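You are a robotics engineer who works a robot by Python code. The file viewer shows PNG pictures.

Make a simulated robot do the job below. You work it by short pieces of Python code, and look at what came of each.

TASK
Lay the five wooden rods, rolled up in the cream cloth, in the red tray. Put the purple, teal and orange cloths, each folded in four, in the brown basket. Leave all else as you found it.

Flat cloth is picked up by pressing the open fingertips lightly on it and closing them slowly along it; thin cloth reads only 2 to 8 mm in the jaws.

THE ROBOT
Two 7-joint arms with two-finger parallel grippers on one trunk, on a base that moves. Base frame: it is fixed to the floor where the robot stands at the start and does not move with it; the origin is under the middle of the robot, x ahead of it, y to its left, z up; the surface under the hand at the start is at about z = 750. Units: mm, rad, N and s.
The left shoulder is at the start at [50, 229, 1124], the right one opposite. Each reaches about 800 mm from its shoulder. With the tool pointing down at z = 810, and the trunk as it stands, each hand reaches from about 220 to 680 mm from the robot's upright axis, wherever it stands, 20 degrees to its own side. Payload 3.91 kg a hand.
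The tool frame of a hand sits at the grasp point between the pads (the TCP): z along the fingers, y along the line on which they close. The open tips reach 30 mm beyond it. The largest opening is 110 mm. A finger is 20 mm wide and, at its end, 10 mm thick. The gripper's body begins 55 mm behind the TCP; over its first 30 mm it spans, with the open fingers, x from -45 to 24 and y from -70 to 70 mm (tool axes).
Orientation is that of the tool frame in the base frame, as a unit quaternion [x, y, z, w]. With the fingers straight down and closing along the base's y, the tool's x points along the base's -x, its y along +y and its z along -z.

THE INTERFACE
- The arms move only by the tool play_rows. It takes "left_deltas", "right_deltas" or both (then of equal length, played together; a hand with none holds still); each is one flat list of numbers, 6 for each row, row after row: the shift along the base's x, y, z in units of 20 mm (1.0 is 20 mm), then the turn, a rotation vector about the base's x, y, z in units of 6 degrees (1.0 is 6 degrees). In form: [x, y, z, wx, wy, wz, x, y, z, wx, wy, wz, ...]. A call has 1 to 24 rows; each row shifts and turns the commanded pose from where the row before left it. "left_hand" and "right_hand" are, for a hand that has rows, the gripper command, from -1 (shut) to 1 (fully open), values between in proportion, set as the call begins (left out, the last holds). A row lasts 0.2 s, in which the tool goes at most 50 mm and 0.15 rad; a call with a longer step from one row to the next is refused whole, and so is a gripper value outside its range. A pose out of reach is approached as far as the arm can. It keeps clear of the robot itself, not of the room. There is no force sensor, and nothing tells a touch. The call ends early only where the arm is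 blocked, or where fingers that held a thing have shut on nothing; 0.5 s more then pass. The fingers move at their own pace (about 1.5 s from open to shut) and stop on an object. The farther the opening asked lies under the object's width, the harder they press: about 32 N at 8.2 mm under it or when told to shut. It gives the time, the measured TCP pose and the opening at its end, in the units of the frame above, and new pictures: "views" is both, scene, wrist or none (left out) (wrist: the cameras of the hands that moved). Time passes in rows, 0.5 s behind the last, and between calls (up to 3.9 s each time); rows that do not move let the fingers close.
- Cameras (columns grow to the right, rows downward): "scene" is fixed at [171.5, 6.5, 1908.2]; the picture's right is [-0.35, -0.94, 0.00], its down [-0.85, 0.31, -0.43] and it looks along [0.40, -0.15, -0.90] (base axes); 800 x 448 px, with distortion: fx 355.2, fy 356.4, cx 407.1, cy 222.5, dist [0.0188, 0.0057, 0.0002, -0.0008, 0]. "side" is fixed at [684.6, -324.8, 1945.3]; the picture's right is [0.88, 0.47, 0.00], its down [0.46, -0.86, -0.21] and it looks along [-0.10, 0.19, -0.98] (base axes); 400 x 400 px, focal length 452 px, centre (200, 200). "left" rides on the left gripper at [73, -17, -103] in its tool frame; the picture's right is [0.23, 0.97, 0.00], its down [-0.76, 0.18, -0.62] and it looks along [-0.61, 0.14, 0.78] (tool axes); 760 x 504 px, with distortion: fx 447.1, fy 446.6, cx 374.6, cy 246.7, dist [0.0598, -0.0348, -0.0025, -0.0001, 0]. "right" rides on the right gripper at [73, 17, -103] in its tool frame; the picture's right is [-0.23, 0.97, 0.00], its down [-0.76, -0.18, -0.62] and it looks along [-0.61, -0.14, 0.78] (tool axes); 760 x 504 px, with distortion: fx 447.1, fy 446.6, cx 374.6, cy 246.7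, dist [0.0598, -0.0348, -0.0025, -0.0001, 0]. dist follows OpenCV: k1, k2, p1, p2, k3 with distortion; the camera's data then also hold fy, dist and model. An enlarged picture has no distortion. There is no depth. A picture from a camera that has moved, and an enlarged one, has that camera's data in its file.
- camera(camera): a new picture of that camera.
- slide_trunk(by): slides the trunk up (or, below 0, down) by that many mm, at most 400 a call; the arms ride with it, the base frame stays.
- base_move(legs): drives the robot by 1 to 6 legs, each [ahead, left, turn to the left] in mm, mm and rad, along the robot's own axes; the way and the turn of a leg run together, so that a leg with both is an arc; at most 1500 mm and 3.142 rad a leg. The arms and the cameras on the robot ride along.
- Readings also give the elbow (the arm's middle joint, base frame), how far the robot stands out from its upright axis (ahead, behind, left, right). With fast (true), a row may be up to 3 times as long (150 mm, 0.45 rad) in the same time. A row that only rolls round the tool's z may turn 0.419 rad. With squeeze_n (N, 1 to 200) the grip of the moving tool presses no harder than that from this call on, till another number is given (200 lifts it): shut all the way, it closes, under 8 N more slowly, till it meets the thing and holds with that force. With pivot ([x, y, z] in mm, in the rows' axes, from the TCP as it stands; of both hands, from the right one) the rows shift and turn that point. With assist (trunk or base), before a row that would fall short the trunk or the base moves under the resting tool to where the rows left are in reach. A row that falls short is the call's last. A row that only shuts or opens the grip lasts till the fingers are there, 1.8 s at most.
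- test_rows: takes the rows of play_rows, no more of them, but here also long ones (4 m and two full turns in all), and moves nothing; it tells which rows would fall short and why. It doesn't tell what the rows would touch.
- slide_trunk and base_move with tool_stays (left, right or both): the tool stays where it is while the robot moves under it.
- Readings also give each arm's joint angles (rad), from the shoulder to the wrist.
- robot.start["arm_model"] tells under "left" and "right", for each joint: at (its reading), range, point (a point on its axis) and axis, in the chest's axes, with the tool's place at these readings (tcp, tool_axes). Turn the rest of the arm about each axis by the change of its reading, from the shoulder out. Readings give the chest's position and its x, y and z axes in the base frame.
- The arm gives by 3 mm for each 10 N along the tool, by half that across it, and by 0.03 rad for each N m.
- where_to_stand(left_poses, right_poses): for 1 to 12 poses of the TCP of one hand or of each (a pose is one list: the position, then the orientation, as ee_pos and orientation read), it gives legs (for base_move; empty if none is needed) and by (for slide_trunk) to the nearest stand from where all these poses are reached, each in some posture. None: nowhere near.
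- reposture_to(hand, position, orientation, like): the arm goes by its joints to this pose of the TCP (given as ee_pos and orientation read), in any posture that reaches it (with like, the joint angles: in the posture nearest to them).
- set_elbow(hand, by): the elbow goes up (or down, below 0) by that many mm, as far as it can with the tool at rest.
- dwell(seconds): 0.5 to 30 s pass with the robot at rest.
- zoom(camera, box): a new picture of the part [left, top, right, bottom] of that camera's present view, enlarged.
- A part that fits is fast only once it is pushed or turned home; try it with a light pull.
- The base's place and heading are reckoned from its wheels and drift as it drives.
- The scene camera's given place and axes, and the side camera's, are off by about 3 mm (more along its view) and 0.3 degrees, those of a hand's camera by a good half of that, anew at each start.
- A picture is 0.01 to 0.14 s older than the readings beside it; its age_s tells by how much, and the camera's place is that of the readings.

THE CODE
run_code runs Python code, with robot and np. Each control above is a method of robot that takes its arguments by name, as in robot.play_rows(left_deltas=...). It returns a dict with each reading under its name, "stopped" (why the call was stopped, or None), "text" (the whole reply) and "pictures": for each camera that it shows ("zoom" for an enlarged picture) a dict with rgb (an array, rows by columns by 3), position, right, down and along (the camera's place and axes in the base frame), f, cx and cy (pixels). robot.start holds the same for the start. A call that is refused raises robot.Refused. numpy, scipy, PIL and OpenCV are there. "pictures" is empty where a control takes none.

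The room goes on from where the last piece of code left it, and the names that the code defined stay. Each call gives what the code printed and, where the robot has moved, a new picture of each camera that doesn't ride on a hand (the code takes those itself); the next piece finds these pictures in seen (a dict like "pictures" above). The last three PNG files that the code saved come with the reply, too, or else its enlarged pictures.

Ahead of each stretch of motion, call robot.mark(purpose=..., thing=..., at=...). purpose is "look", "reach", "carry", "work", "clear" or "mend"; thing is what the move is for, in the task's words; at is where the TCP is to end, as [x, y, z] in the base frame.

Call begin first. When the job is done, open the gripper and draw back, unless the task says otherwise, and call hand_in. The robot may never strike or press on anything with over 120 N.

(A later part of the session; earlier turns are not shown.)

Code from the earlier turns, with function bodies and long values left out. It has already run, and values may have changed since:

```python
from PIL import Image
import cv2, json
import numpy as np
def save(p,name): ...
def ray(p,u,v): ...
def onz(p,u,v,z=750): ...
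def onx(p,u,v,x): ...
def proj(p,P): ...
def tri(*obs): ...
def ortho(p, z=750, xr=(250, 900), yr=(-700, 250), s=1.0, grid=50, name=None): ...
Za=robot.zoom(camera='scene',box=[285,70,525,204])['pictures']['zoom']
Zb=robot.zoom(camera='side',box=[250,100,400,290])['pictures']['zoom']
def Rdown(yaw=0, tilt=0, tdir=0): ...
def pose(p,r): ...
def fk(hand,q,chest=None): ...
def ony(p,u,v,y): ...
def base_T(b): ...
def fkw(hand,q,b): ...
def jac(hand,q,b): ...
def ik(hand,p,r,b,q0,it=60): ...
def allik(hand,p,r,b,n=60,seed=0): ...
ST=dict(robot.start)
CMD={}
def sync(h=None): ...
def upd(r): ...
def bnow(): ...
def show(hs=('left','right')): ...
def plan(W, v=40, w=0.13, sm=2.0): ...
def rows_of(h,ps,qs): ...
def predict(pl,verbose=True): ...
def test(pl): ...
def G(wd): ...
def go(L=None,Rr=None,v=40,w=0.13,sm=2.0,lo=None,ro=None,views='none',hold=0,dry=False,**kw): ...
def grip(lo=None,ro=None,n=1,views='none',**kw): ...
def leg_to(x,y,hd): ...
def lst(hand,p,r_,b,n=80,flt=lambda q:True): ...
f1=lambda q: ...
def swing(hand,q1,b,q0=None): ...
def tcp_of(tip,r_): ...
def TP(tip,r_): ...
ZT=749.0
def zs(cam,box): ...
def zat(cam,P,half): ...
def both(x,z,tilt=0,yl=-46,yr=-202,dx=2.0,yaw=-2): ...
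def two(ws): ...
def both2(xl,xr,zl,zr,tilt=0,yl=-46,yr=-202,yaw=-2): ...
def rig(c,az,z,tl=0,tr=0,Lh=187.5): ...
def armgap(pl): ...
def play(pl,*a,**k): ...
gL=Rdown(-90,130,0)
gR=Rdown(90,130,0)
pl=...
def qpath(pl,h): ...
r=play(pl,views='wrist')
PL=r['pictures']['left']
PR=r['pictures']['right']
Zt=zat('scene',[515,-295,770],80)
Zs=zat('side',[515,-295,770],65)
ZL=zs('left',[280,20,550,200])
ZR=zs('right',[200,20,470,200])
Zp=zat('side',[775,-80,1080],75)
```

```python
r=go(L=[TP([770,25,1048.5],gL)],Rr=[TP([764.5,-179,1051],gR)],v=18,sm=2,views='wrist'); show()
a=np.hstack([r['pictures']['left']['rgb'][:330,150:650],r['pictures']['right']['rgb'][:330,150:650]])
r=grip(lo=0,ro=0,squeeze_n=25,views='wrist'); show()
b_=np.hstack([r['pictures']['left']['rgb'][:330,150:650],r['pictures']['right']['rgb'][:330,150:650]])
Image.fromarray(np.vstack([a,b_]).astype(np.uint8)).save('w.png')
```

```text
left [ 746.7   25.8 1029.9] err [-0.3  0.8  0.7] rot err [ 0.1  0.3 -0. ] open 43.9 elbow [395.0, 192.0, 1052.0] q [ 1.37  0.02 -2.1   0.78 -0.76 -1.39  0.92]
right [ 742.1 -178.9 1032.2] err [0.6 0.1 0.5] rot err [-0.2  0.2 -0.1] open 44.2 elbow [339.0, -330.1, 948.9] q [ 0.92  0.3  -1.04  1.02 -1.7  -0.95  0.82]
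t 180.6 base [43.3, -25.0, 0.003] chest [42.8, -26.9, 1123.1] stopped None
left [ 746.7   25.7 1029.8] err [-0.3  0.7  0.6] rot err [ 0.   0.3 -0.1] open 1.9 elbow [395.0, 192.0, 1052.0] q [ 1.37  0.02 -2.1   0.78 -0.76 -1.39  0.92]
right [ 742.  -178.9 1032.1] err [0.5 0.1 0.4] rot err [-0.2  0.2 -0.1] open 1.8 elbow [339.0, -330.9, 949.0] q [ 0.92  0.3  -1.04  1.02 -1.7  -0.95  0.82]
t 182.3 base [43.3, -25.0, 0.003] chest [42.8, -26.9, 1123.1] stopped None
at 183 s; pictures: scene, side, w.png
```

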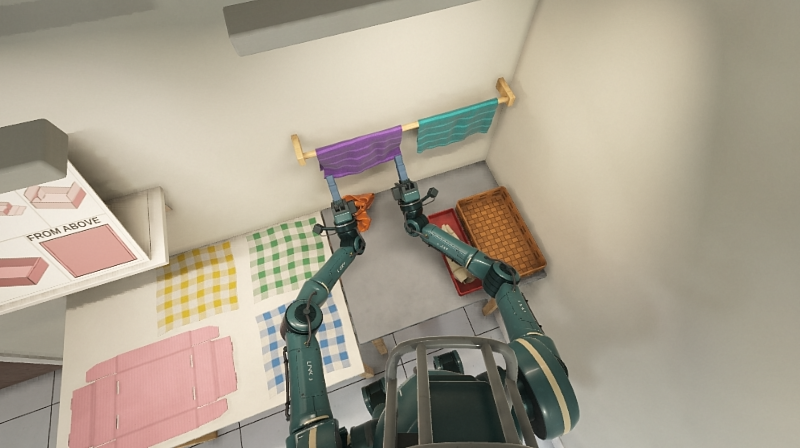

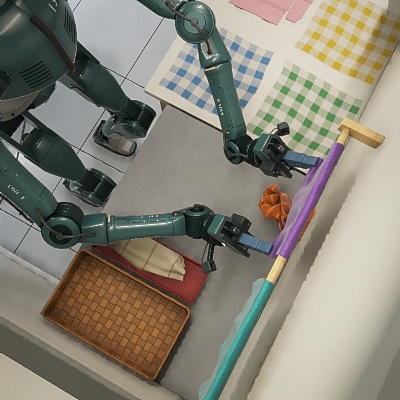

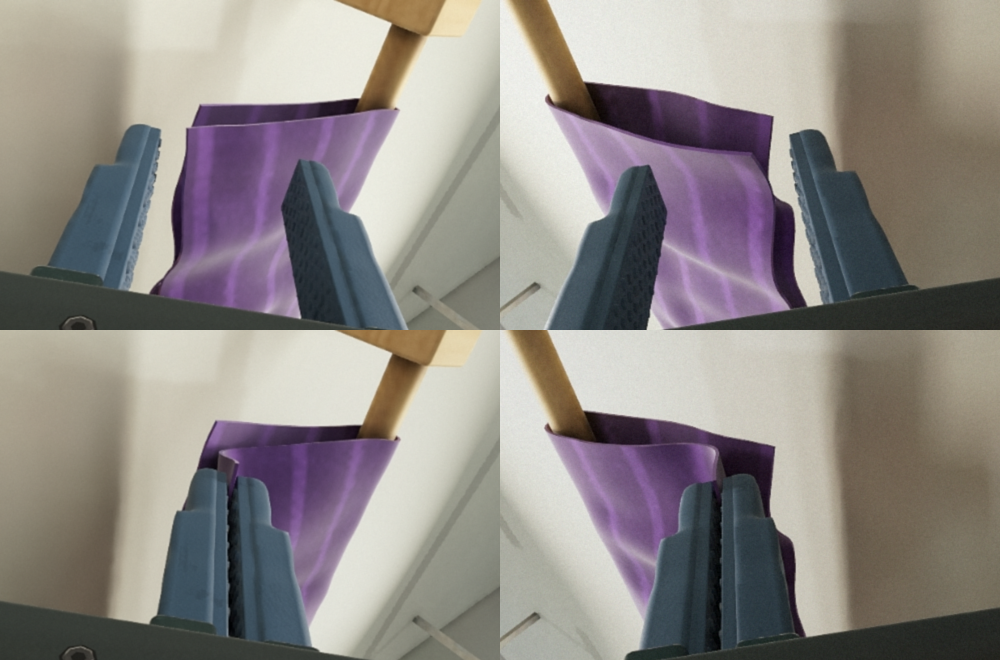

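```python
def pair(x,z,tilt,yc,sep,dx=0,dz=0,yaw=0):
    td=(0 if tilt>=0 else 180)+yaw
    return TP([x+dx,yc+sep/2,z+dz],Rdown(-90+yaw,abs(tilt),td)),TP([x-dx,yc-sep/2,z-dz],Rdown(90+yaw,abs(tilt),td))
robot.mark(purpose='carry',thing='purple cloth off the rail to the table',at=[540,-75,1040])
ws=[pair(715,1050,112,-77,206),pair(640,1058,85,-76,208),pair(575,1050,58,-75,208),pair(545,1025,42,-75,208)]
pl=go(**two(ws),v=[22,25,22,15],w=.11,sm=2,dry=True)
for h in ('left','right'):
    Q=qpath(pl,h); print(h,'max step',np.abs(np.diff(Q,axis=0)).max(0).round(2),Q.min(0),Q.max(0))
r=play(pl,views='wrist'); show()
Image.fromarray(np.hstack([r['pictures']['left']['rgb'],r['pictures']['right']['rgb']]).astype(np.uint8)).save('w.png')
```

```text
pred left rows 16 q [ 1.76  0.48 -1.55  2.03  1.04 -1.57 -0.03] elbow [ 371.  328. 1177.] min y 201.0 max err 0.0
pred right rows 16 q [ 0.99  0.48 -0.65  2.17  0.6  -2.01 -0.68] elbow [ 336. -389.  982.] min y -414.0 max err 0.0
test: every row is in reach
left max step [0.05 0.09 0.05 0.23 0.15 0.02 0.12] [ 1.37  0.02 -2.1   0.78 -0.76 -1.57 -0.03] [ 1.77  0.48 -1.55  2.07  1.04 -1.39  0.92]
right max step [0.08 0.05 0.08 0.2  0.26 0.14 0.28] [ 0.69  0.3  -1.04  1.02 -1.7  -2.01 -0.72] [ 0.99  0.58 -0.63  2.21  0.6  -0.75  0.82]
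left [ 524.6   29.2 1047.2] err [-0.3  0.2 -0.1] rot err [-0.2  0.1  0. ] open 1.9 elbow [368.9, 328.9, 1184.1] q [ 1.79  0.48 -1.58  2.03  1.05 -1.55 -0.02]
right [ 525.7 -179.4 1047.2] err [ 0.8 -0.4 -0.1] rot err [-0.1  0.3  0.3] open 1.8 elbow [336.0, -412.0, 1008.1] q [ 1.08  0.57 -0.76  2.16  0.7  -1.94 -0.59]
t 186.2 base [43.3, -25.0, 0.003] chest [42.8, -26.9, 1122.7] stopped None
at 186 s; pictures: scene, side, w.png
```

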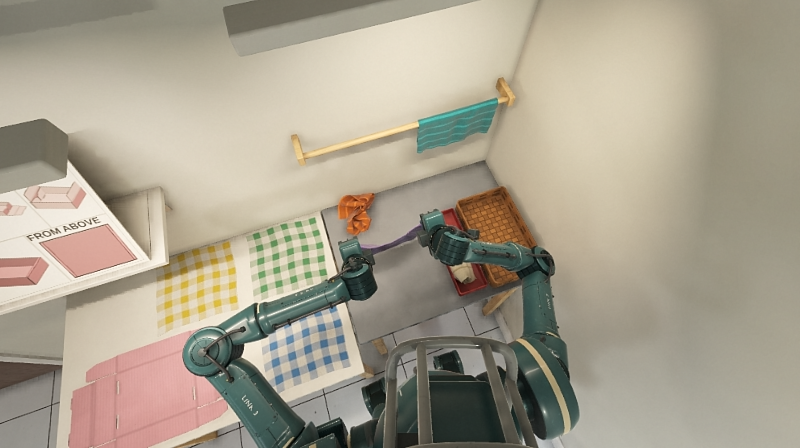

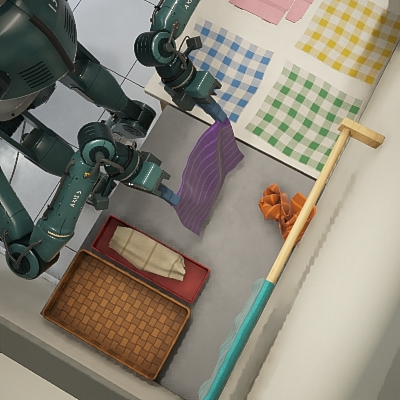

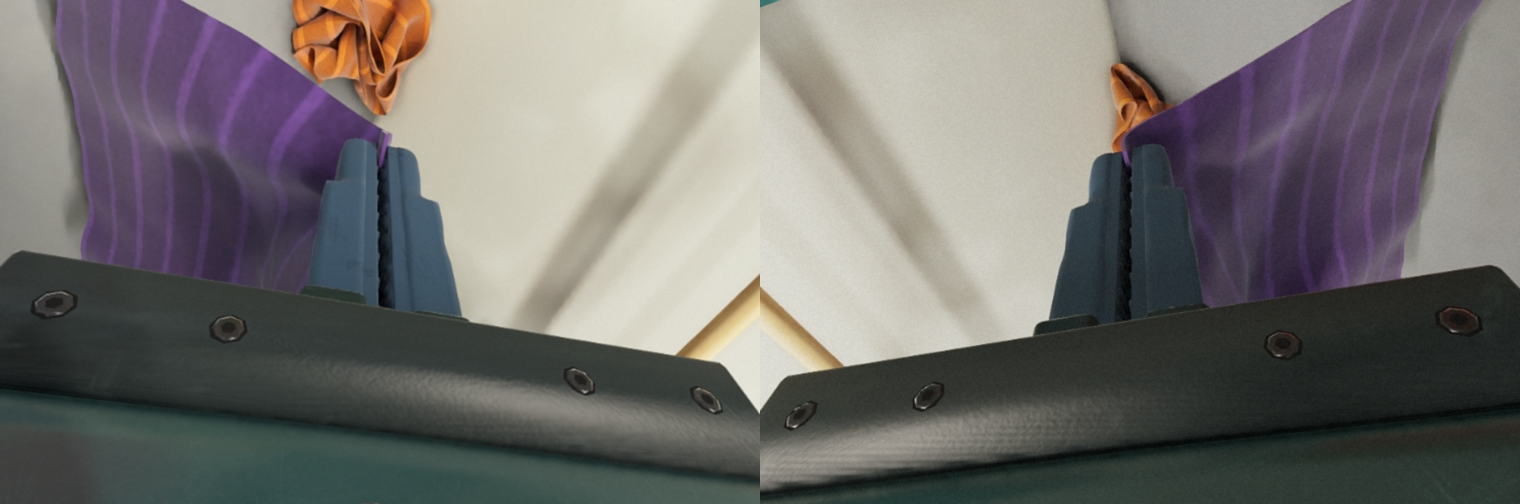

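```python
PL=r['pictures']['left']; PR=r['pictures']['right']
Zt=zat('scene',[550,-75,960],55); Zs=zat('side',[550,-75,930],70); Zu=zat('side',[515,-298,765],62)
save(Zt,'z1.png'); Image.fromarray(np.hstack([Zs['rgb'],Zu['rgb']]).astype(np.uint8)).save('z2.png')
```

```text
at 191 s; pictures: z1.png, z2.png
```

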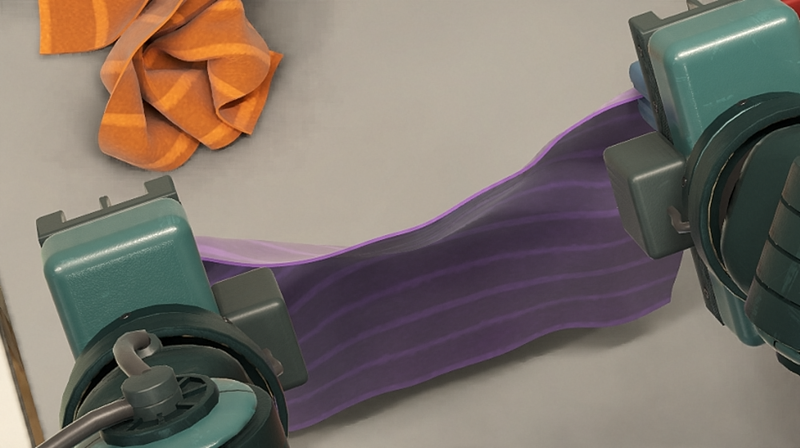

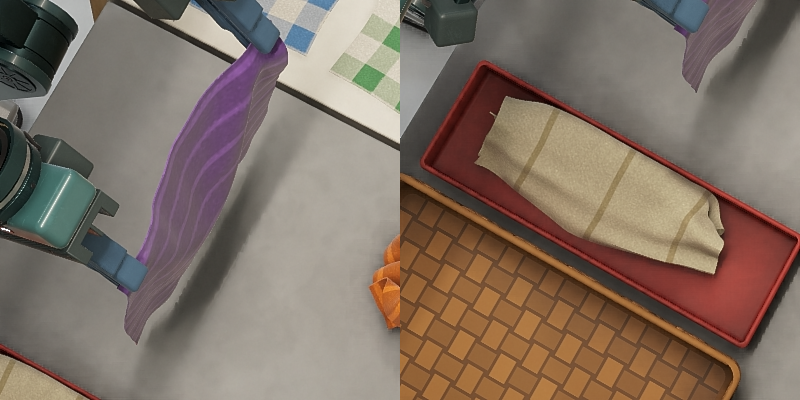

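```python
print('bottom right',tri((Zt,670,301),(Zs,137,343)))
print('bottom left (side)',[onx(Zs,276,88,x).round(0) for x in (540,550)])
print('top mid',tri((Zt,400,235),(Zs,185,140)))
print([ony(PR,u-760,v,-100).round(0) for u,v in [(1437,130),(1420,210)]])
```

```text
bottom right (array([ 540.9, -190. ,  793.9]), [3.7, 3.7])
bottom left (side) [array([540.,  90., 788.]), array([550.,  62., 868.])]
top mid (array([ 525.6,  -65.1, 1019.2]), [4.1, 4.1])
[array([ 503., -100.,  822.]), array([ 487., -100.,  902.])]
at 191 s; pictures: none, as the robot has not moved
```

```python
robot.mark(purpose='work',thing='purple cloth: first fold',at=[505,-75,785])
ws=[pair(490,ZT+248,40,-75,212),pair(492,ZT+228,39,-75,212),pair(535,ZT+197,34,-75,212),pair(600,ZT+148,28,-75,212),pair(645,ZT+105,24,-75,212)]
pl=go(**two(ws),v=[20,12,18,20,16],sm=2,dry=True)
r=play(pl,views='wrist'); show()
PL=r['pictures']['left']; PR=r['pictures']['right']
Image.fromarray(np.hstack([PL['rgb'],PR['rgb']]).astype(np.uint8)).save('w.png')
Zt=zat('scene',[570,-75,770],75); Zs=zat('side',[570,-75,770],70)
def quad(z=ZT+1,xr=(440,700),yr=(-230,80),s=1.6,name='o1.png',ps=None):
    ps=ps or [PL,PR,Zt,Zs]; im=[ortho(p,z,xr,yr,s) for p in ps]
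    Image.fromarray(np.vstack([np.hstack(im[:2]),np.hstack(im[2:])]) if len(im)==4 else np.hstack(im)).save(name)
quad()
```

```text
pred left rows 18 q [ 1.51  0.31 -1.69  1.37  1.15 -1.23 -0.42] elbow [ 393.  279. 1101.] min y 279.0 max err 0.0
pred right rows 18 q [ 0.98  0.44 -0.88  1.5   0.69 -1.58 -0.84] elbow [ 339. -373.  973.] min y -426.0 max err 0.0
test: every row is in reach
left [632.9  31.7 881.5] err [0.1 0.7 0.1] rot err [-0.2 -0.2  0. ] open 1.9 elbow [391.8, 280.9, 1099.0] q [ 1.5   0.32 -1.68  1.37  1.14 -1.23 -0.42]
right [ 634.  -181.3  881.6] err [ 1.2 -0.3  0.2] rot err [-0.1  0.3  0.1] open 1.8 elbow [347.1, -390.0, 1003.9] q [ 1.1   0.5  -1.07  1.49  0.82 -1.49 -0.75]
t 194.6 base [43.2, -25.0, 0.003] chest [42.7, -27.0, 1123.2] stopped None
at 195 s; pictures: scene, side, w.png, o1.png
```

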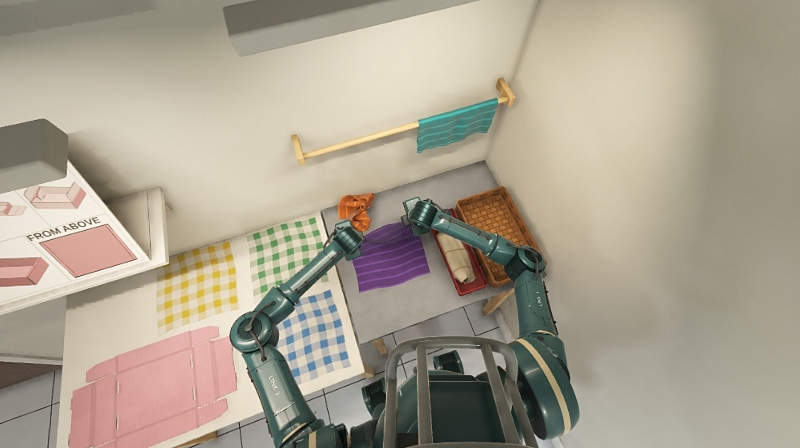

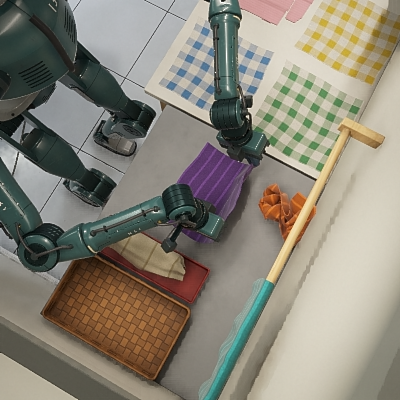

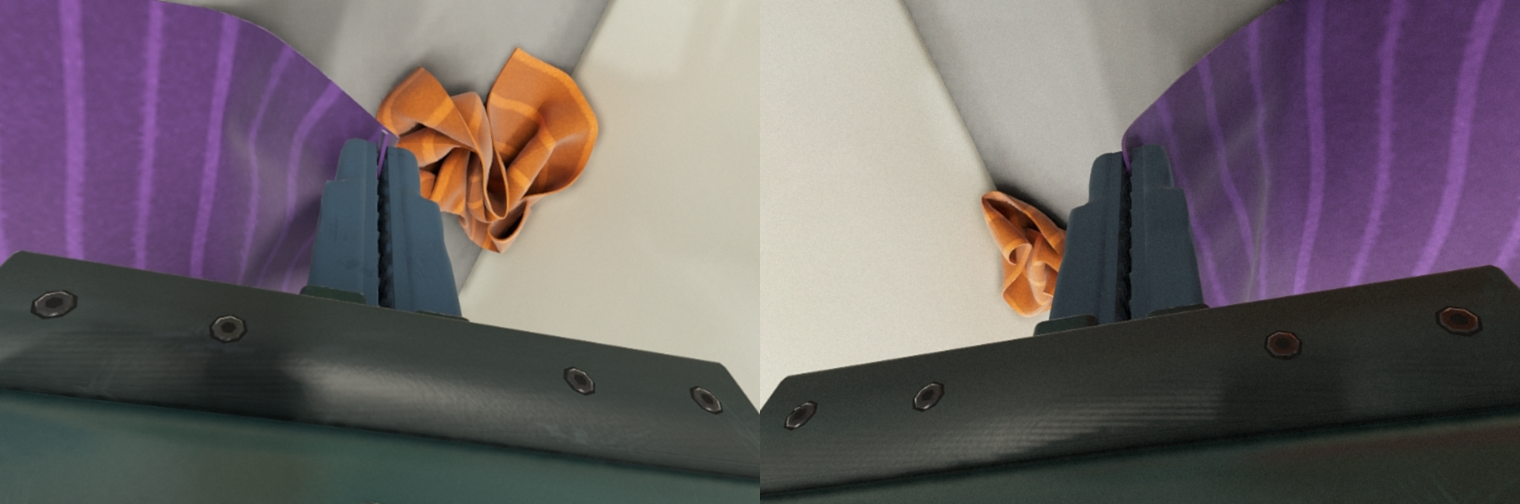

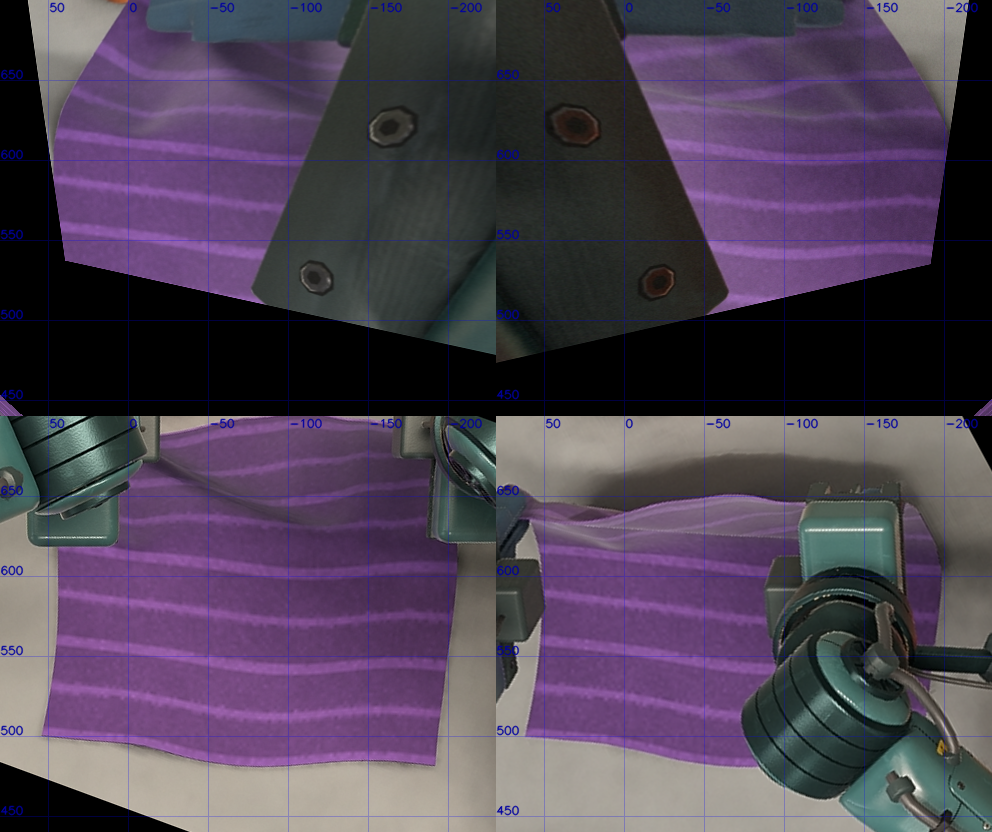

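```python
ws=[pair(612,ZT+101,25,-73,212,2,0,-1),pair(566,ZT+86,28,-70,212,5,0,-2.5),pair(530,ZT+56,32,-67,212,7,0,-4),pair(510,ZT+24,36,-66,212,8,0,-4.3),pair(503,ZT+11,38,-66,212,8,0,-4.3)]
pl=go(**two(ws),v=[16,20,18,14,8],sm=2,dry=True)
r=play(pl,views='wrist'); show()
PL=r['pictures']['left']; PR=r['pictures']['right']
Image.fromarray(np.hstack([PL['rgb'],PR['rgb']]).astype(np.uint8)).save('w.png')
Zt=zat('scene',[570,-75,770],75); Zs=zat('side',[570,-75,770],70); quad()
```

```text
pred left rows 15 q [ 1.29  0.49 -1.92  1.96  0.44 -1.28  0.16] elbow [ 362.  332. 1038.] min y 282.0 max err 0.0
pred right rows 15 q [ 0.7   0.71 -1.28  2.09  0.21 -1.46 -0.2 ] elbow [ 256. -444.  938.] min y -444.0 max err 0.0
test: every row is in reach
left [493.   41.7 783.6] err [ 0.4  0.3 -0. ] rot err [-0.3  0.5  0.1] open 1.9 elbow [361.1, 333.0, 1038.1] q [ 1.29  0.49 -1.91  1.96  0.45 -1.27  0.16]
right [ 477.2 -171.7  783.5] err [ 0.6 -1.1 -0.1] rot err [-0.1  0.3  0.5] open 1.8 elbow [254.9, -445.1, 937.9] q [ 0.7   0.72 -1.28  2.09  0.22 -1.45 -0.21]
t 198.2 base [43.3, -25.0, 0.003] chest [42.8, -26.9, 1123.8] stopped None
at 198 s; pictures: scene, side, w.png, o1.png
```

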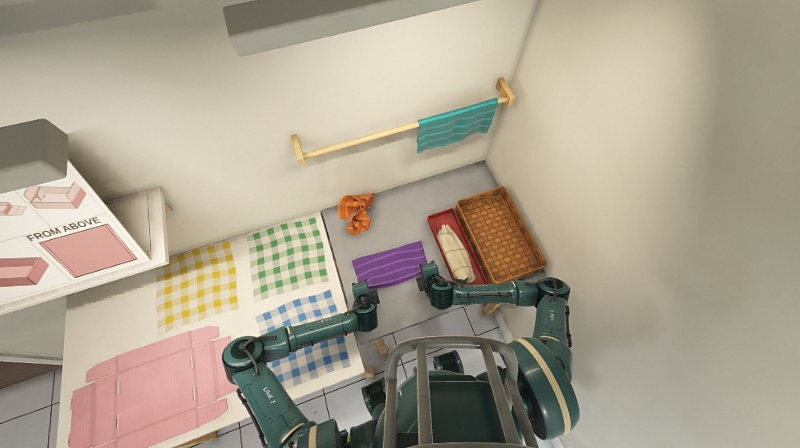

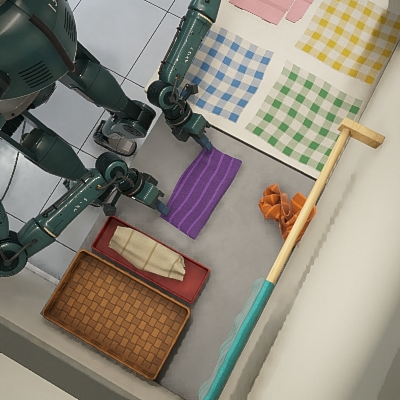

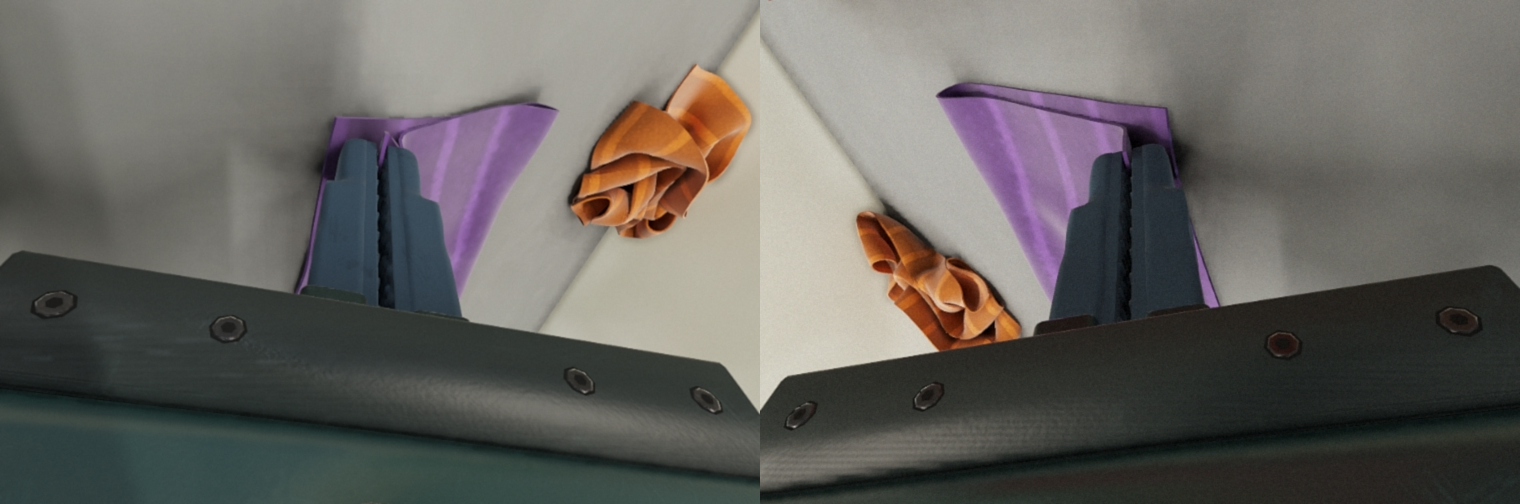

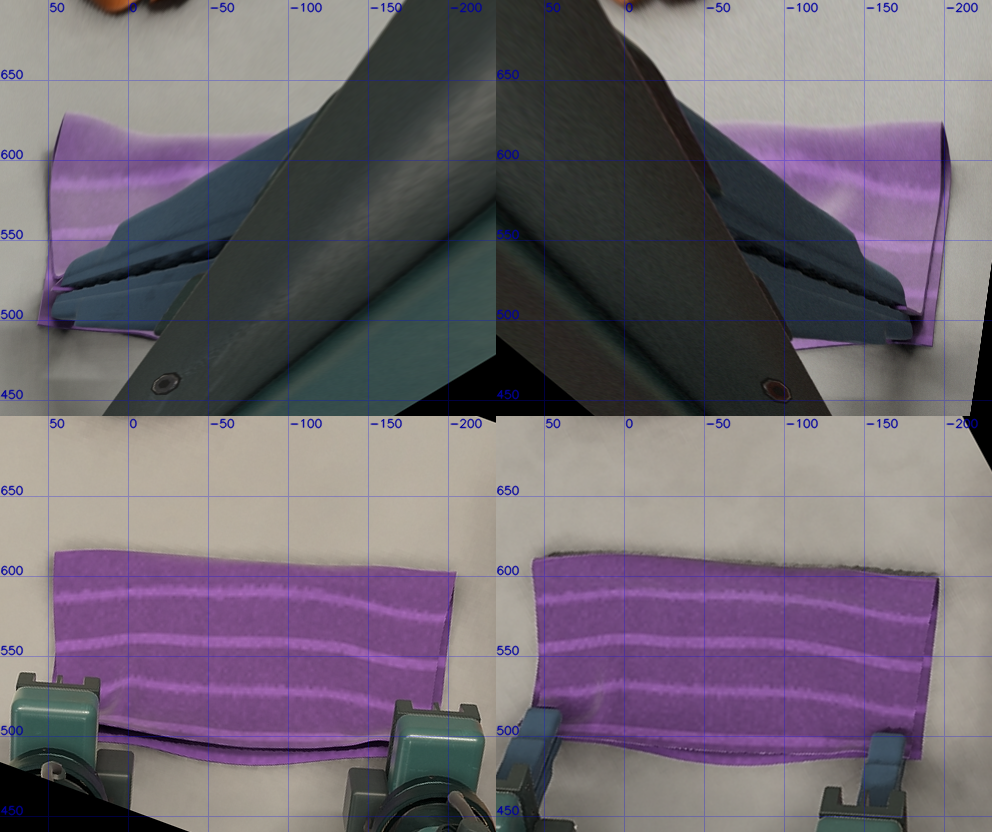

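```python
go(**two([pair(499.5,ZT+10,38,-68,213,8,0,-4.3)]),v=5,sm=.8)
robot.mark(purpose='clear',thing='purple cloth',at=[470,-70,815])
r=go(**two([pair(498,ZT+13,38,-68,213,8,0,-4.3),pair(474,ZT+38,36,-66,216,8,0,-4.3)]),v=[2.5,12],sm=1.2,lo=16,ro=16,squeeze_n=200); show()
Zt=zat('scene',[550,-75,755],65); Zs=zat('side',[550,-75,755],60)
PL=robot.camera(camera='left')['pictures']['left']; PR=robot.camera(camera='right')['pictures']['right']
quad(ZT+3); save(Zt,'z1.png')
```

```text
left [464.2  43.4 811.3] err [-0.2  0.1  0. ] rot err [-0.3  0.1  0. ] open 15.9 elbow [360.0, 341.1, 1049.0] q [ 1.32  0.52 -1.88  2.09  0.51 -1.37  0.16]
right [ 449.3 -173.1  811.6] err [ 0.9 -0.4  0.3] rot err [0.1 0.2 0.5] open 15.8 elbow [252.0, -453.0, 944.8] q [ 0.7   0.75 -1.25  2.23  0.28 -1.56 -0.2 ]
t 201.2 base [43.3, -25.0, 0.003] chest [42.8, -26.8, 1123.8] stopped None
at 201 s; pictures: scene, side, o1.png, z1.png
```

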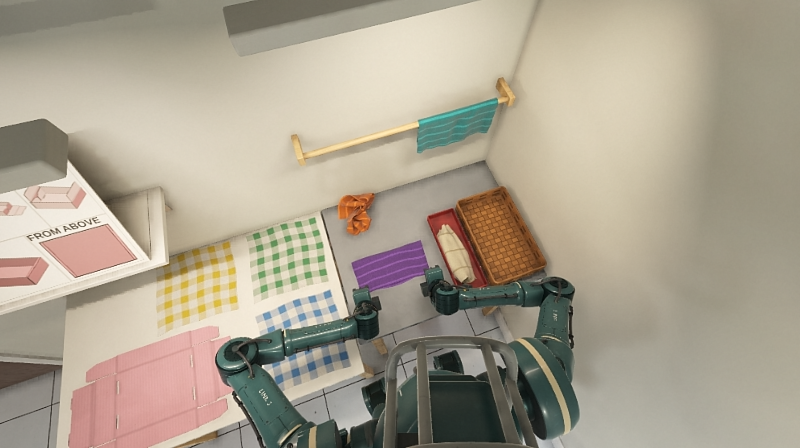

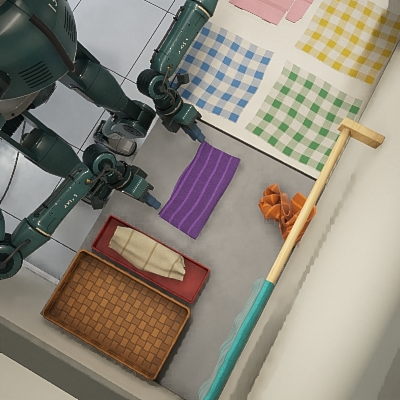

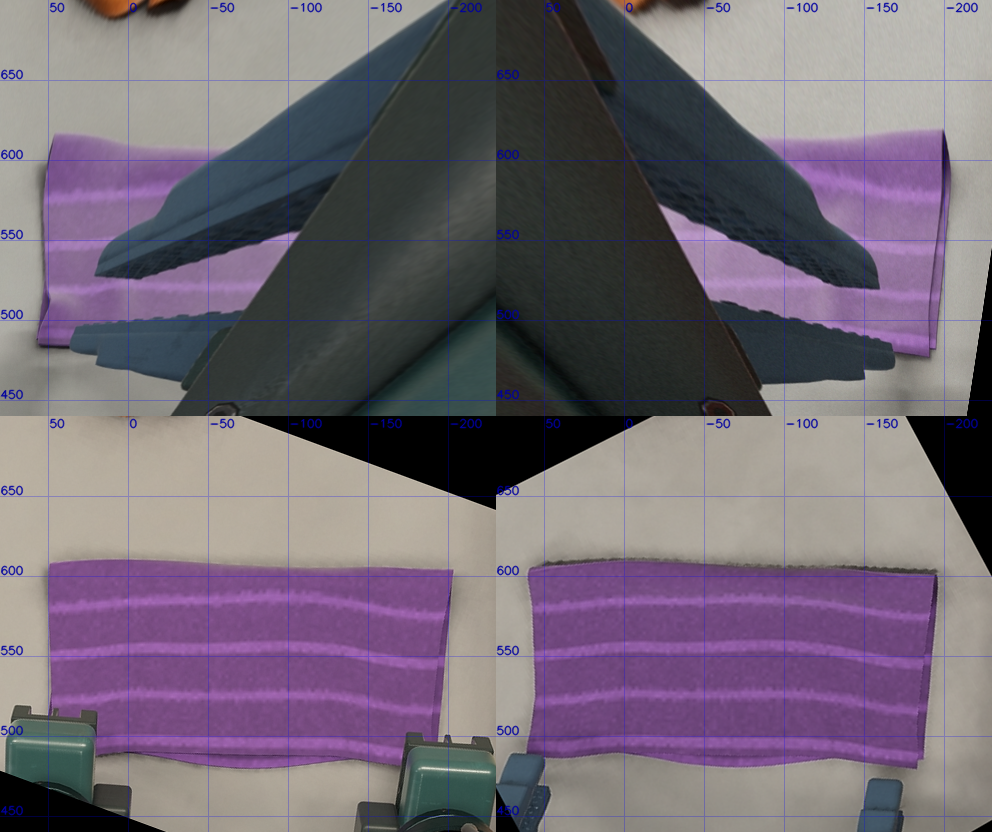

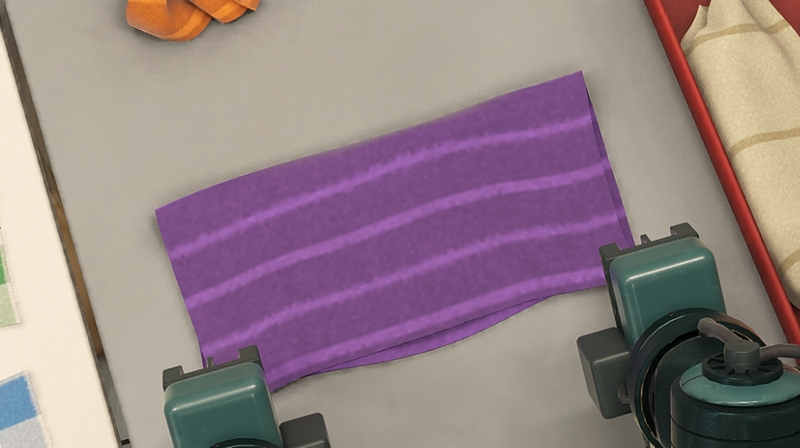

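```python
mR=Rdown(-2.5)
robot.mark(purpose='reach',thing='purple cloth: midline for the second fold',at=[545,-71.5,781])
pl=go(L=[TP([480,110,850],Rdown(-90,45,-10)),TP([500,140,880],Rdown(-90,50,-15))],Rr=[TP([535,-82,795],Rdown(8,4,0)),TP([545,-71.5,772],mR)],v=[30,14],w=.14,sm=1.5,dry=True)
r=play(pl,ro=44,lo=44,views='wrist'); show()
PR=r['pictures']['right']; save(PR,'r1.png'); ortho(PR,ZT+3,(470,640),(-220,80),2.5,name='o1.png');
```

```text
pred left rows 16 q [ 1.44  1.06 -1.86  2.37  0.33 -1.06  0.13] elbow [ 258.  464. 1096.] min y 343.0 max err 0.0
pred right rows 16 q [ 0.77  0.04 -0.7   1.33  0.52 -1.9   0.76] elbow [ 320. -253.  911.] min y -446.0 max err 0.0
test: every row is in reach
left [477.5 145.9 900.1] err [-0.3 -0.   0.8] rot err [ 0.3  0.1 -0.1] open 43.9 elbow [257.7, 464.0, 1096.0] q [ 1.43  1.06 -1.85  2.37  0.34 -1.07  0.12]
right [545.5 -71.3 801.4] err [ 0.5  0.2 -0.6] rot err [ 0.3 -0.   0.2] open 43.8 elbow [319.1, -252.9, 910.9] q [ 0.76  0.03 -0.7   1.32  0.52 -1.9   0.75]
t 204.8 base [43.3, -25.0, 0.003] chest [42.9, -26.8, 1124.5] stopped None
at 205 s; pictures: scene, side, r1.png, o1.png
```

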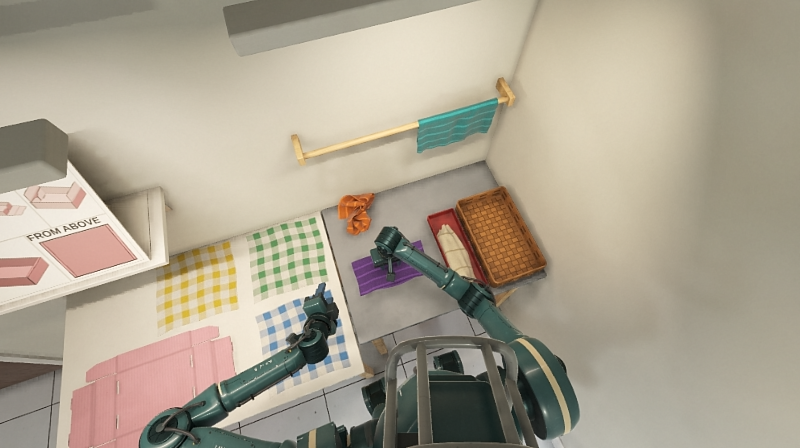

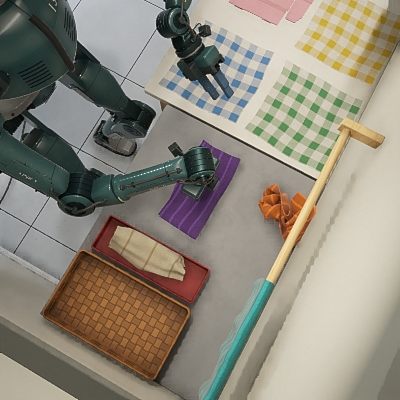

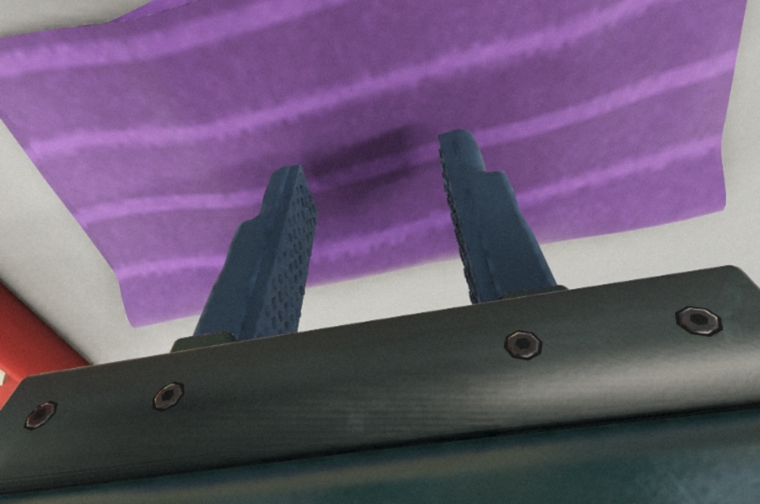

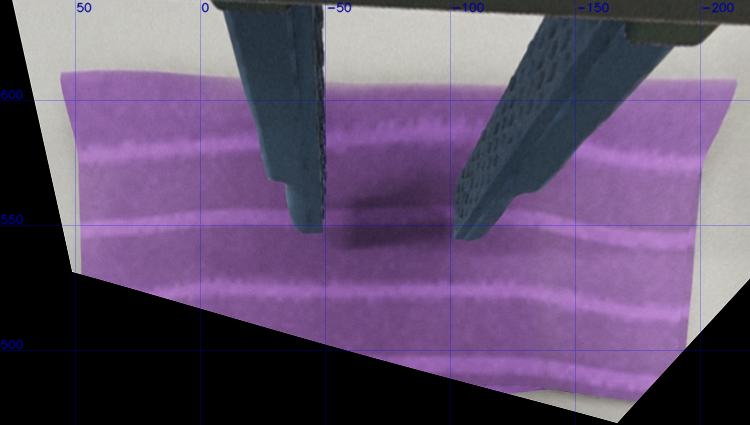

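```python
def press(h,tip,rot,zlo,want=1.7,v=7):
    # go down to zlo, then add a little until the arm gives by about `want`
    k='L' if h=='left' else 'Rr'
    e0=ST[h+'_ee_pos'][2]-CMD[h][0][2]
    go(**{k:[TP([tip[0],tip[1],zlo],rot)]},v=v,sm=1.5)
    for i in range(3):
        e=ST[h+'_ee_pos'][2]-CMD[h][0][2]-min(e0,0)
        print('give',round(e,1),'tip z',round(ST[h+'_ee_pos'][2]+30*rot.apply([0,0,1])[2],1))
        if e>=want-0.3: break
        zlo-=max(0.8,want-max(e,0)); go(**{k:[TP([tip[0],tip[1],zlo],rot)]},v=6,sm=.5)
press('right',[545,-74],mR,ZT+0.3)
r=grip(ro=0,squeeze_n=7.5,views='wrist'); show(['right']); save(r['pictures']['right'],'r1.png')
Zt=zat('scene',[550,-75,755],65); Zs=zat('side',[550,-75,755],60)
Image.fromarray(np.hstack([Zt['rgb'][:400],Zs['rgb']]).astype(np.uint8)).save('z1.png')
```

```text
give 1.5 tip z 750.2
right [545.4 -73.9 780. ] err [0.4 0.1 0.7] rot err [ 0.2 -0.3  0.3] open 10.9 elbow [312.9, -255.0, 904.9] q [ 0.74  0.04 -0.71  1.3   0.5  -1.84  0.73]
t 208.7 base [43.3, -25.0, 0.003] chest [42.7, -26.9, 1124.5] stopped None
at 209 s; pictures: scene, side, r1.png, z1.png
```

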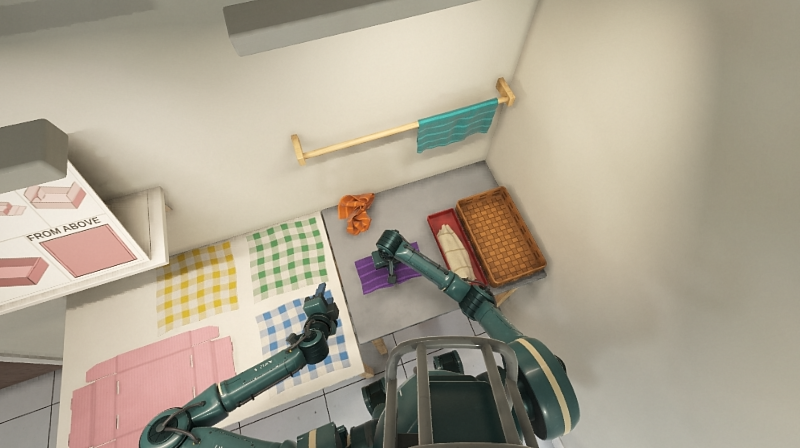

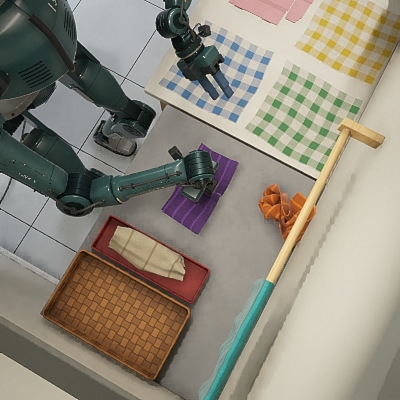

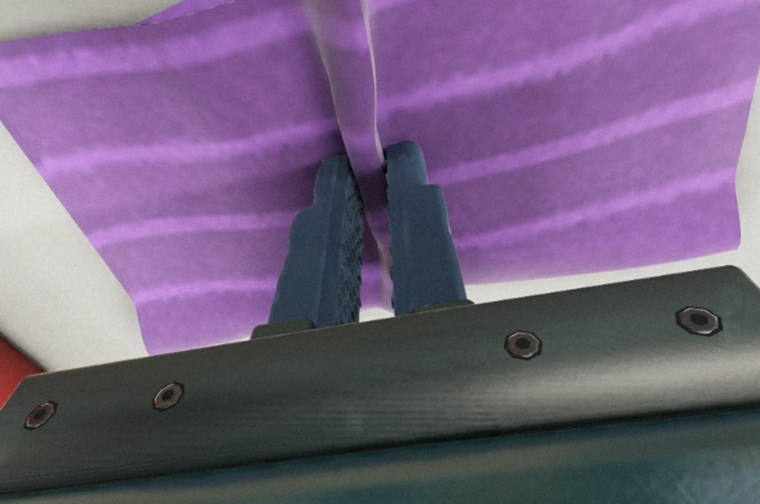

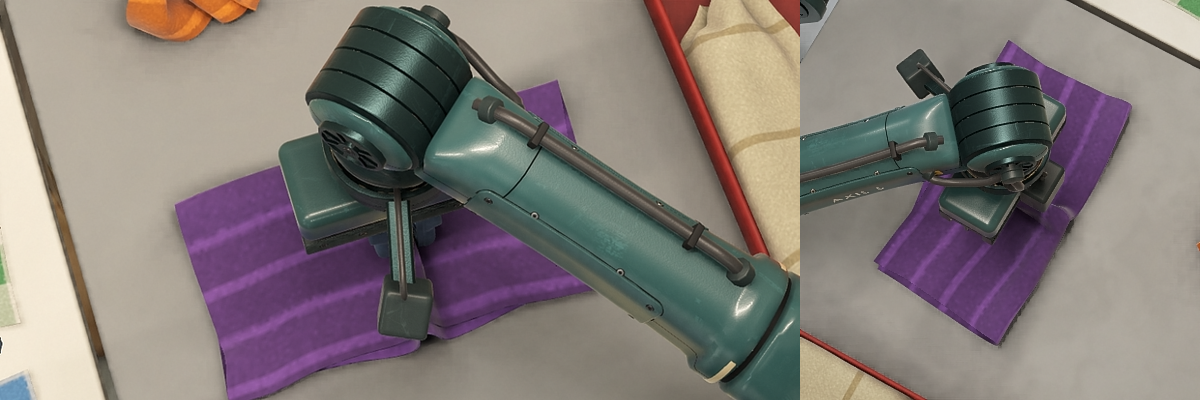

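```python
robot.mark(purpose='work',thing='purple cloth: second fold',at=[545,-74,915])
grip(ro=0,squeeze_n=28); show(['right'])
pl=go(Rr=[TP([545,-74,ZT+10],mR),TP([545,-76,ZT+135],mR)],v=[6,18],sm=2,dry=True)
r=play(pl,views='wrist'); show(['right']); save(r['pictures']['right'],'r1.png')
Zt=zat('scene',[550,-75,830],55); Zs=zat('side',[550,-75,830],50)
Image.fromarray(np.hstack([Zt['rgb'][:400],Zs['rgb']]).astype(np.uint8)).save('z1.png')
PL=robot.camera(camera='left')['pictures']['left']; save(PL,'l1.png')
```

```text
right [545.4 -74.  780. ] err [0.4 0.  0.7] rot err [ 0.2 -0.3  0.3] open 9.3 elbow [312.9, -255.0, 904.9] q [ 0.74  0.04 -0.71  1.3   0.5  -1.84  0.73]
t 209.0 base [43.3, -25.0, 0.003] chest [42.7, -26.9, 1124.5] stopped None
pred right rows 11 q [ 1.07  0.16 -0.89  1.43  0.94 -2.01  0.99] elbow [ 370. -291.  988.] min y -291.0 max err 0.0
test: every row is in reach
right [545.5 -75.7 913.7] err [ 0.5  0.3 -0.3] rot err [ 0.3 -0.   0.2] open 9.0 elbow [369.1, -290.1, 986.1] q [ 1.07  0.16 -0.88  1.43  0.93 -2.01  0.98]
t 211.7 base [43.3, -25.0, 0.003] chest [42.8, -27.0, 1123.5] stopped None
at 212 s; pictures: scene, side, r1.png, z1.png, l1.png
```

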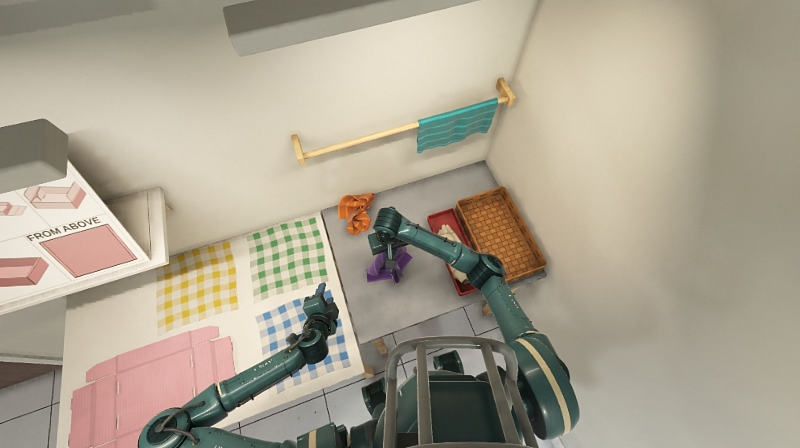

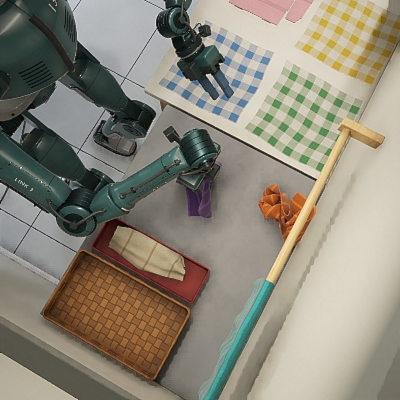

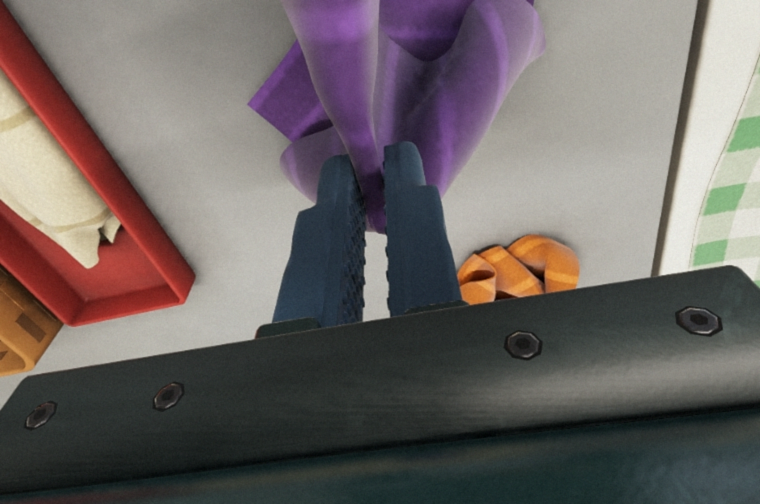

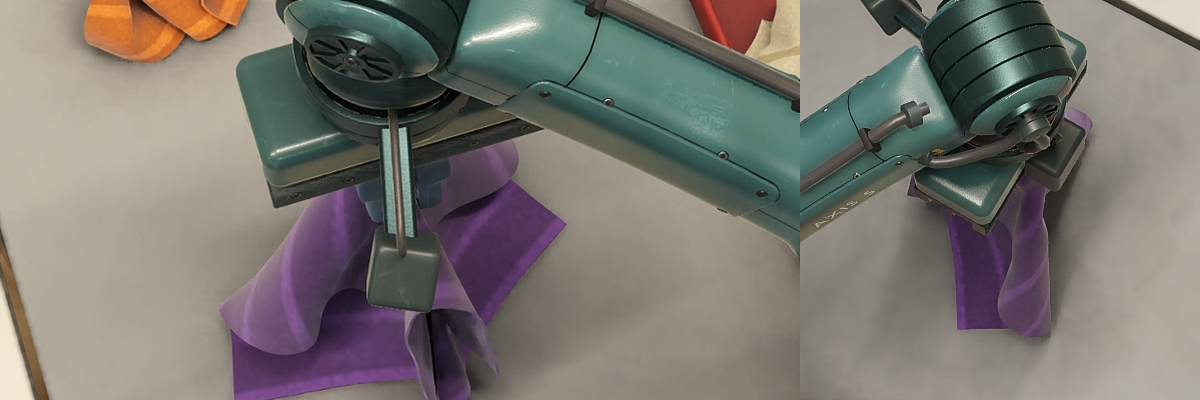

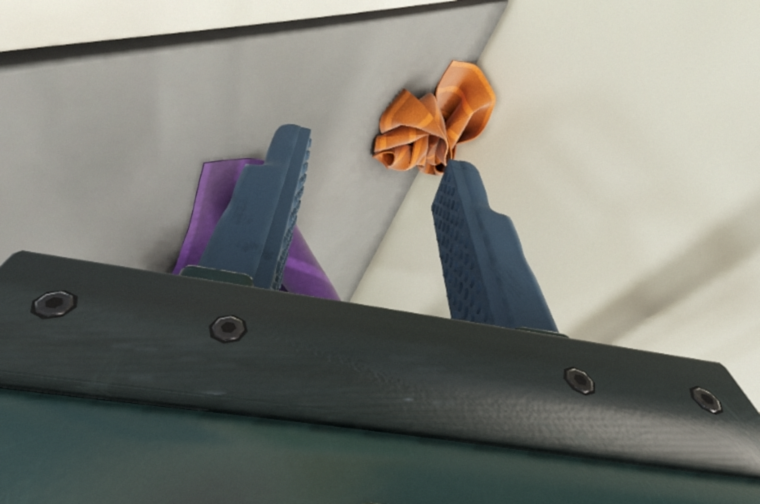

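```python
Zt=zat('scene',[535,-75,800],62); Zs=zat('side',[545,-75,800],60)
save(Zt,'z1.png'); Image.fromarray(cv2.resize(Zs['rgb'].astype(np.uint8),None,fx=1.6,fy=1.6,interpolation=cv2.INTER_CUBIC)).save('z2.png')
save(zs('right',[230,0,590,240]),'zr.png')
```

```text
at 212 s; pictures: z1.png, z2.png, zr.png
```

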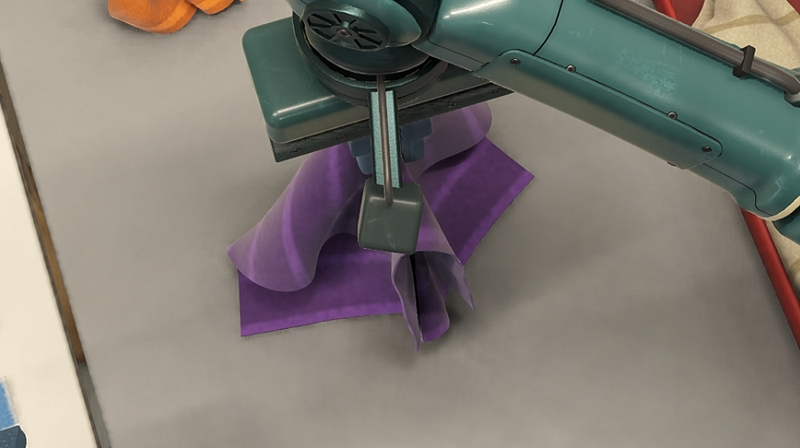

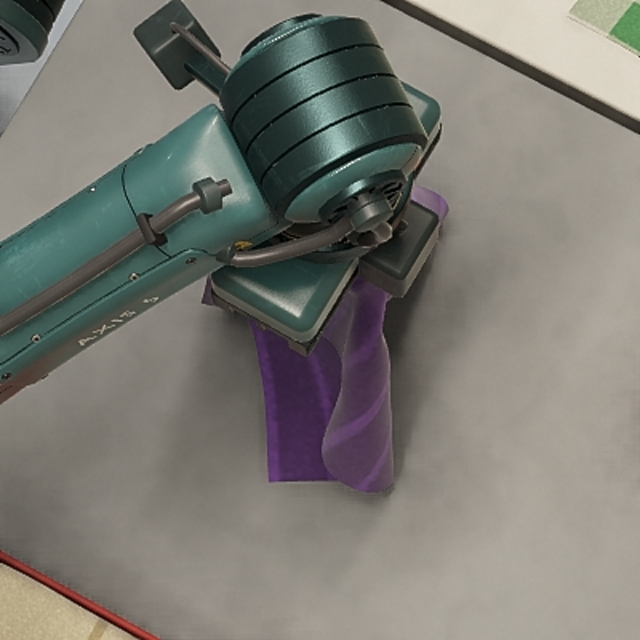

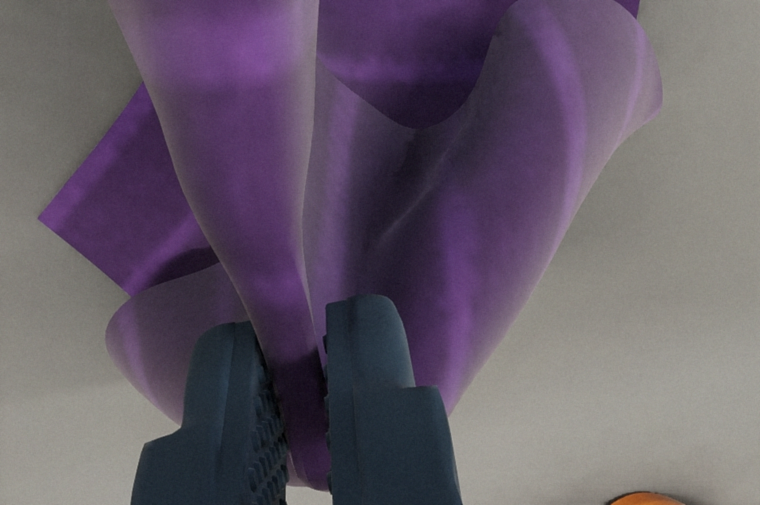

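```python
ZR=zs('right',[230,0,590,240])
print('flat right corner',tri((Zt,533,176),(ZR,38,217),(Zs,268/1.6,481/1.6)))
print('flat left corner',tri((Zt,241,335),(PL,204,163)))
print('right fold end',tri((Zt,490,115),(ZR,106,335),(Zs,390/1.6,488/1.6)))
print('tip',np.array(ST['right_ee_pos'])-[0,0,30])
Zc_=zs('scene',[372,255,412,290]); save(Zc_,'z1.png')
```

```text
flat right corner (array([ 551.8, -152.6,  757.7]), [1.7, 2.6, 4.2])
flat left corner (array([524.1,  18. , 747. ]), [0.8, 0.8])
right fold end (array([ 596.2, -139.4,  760.3]), [7.4, 13.4, 20.7])
tip [545.5 -75.7 883.7]
at 212 s; pictures: z1.png
```

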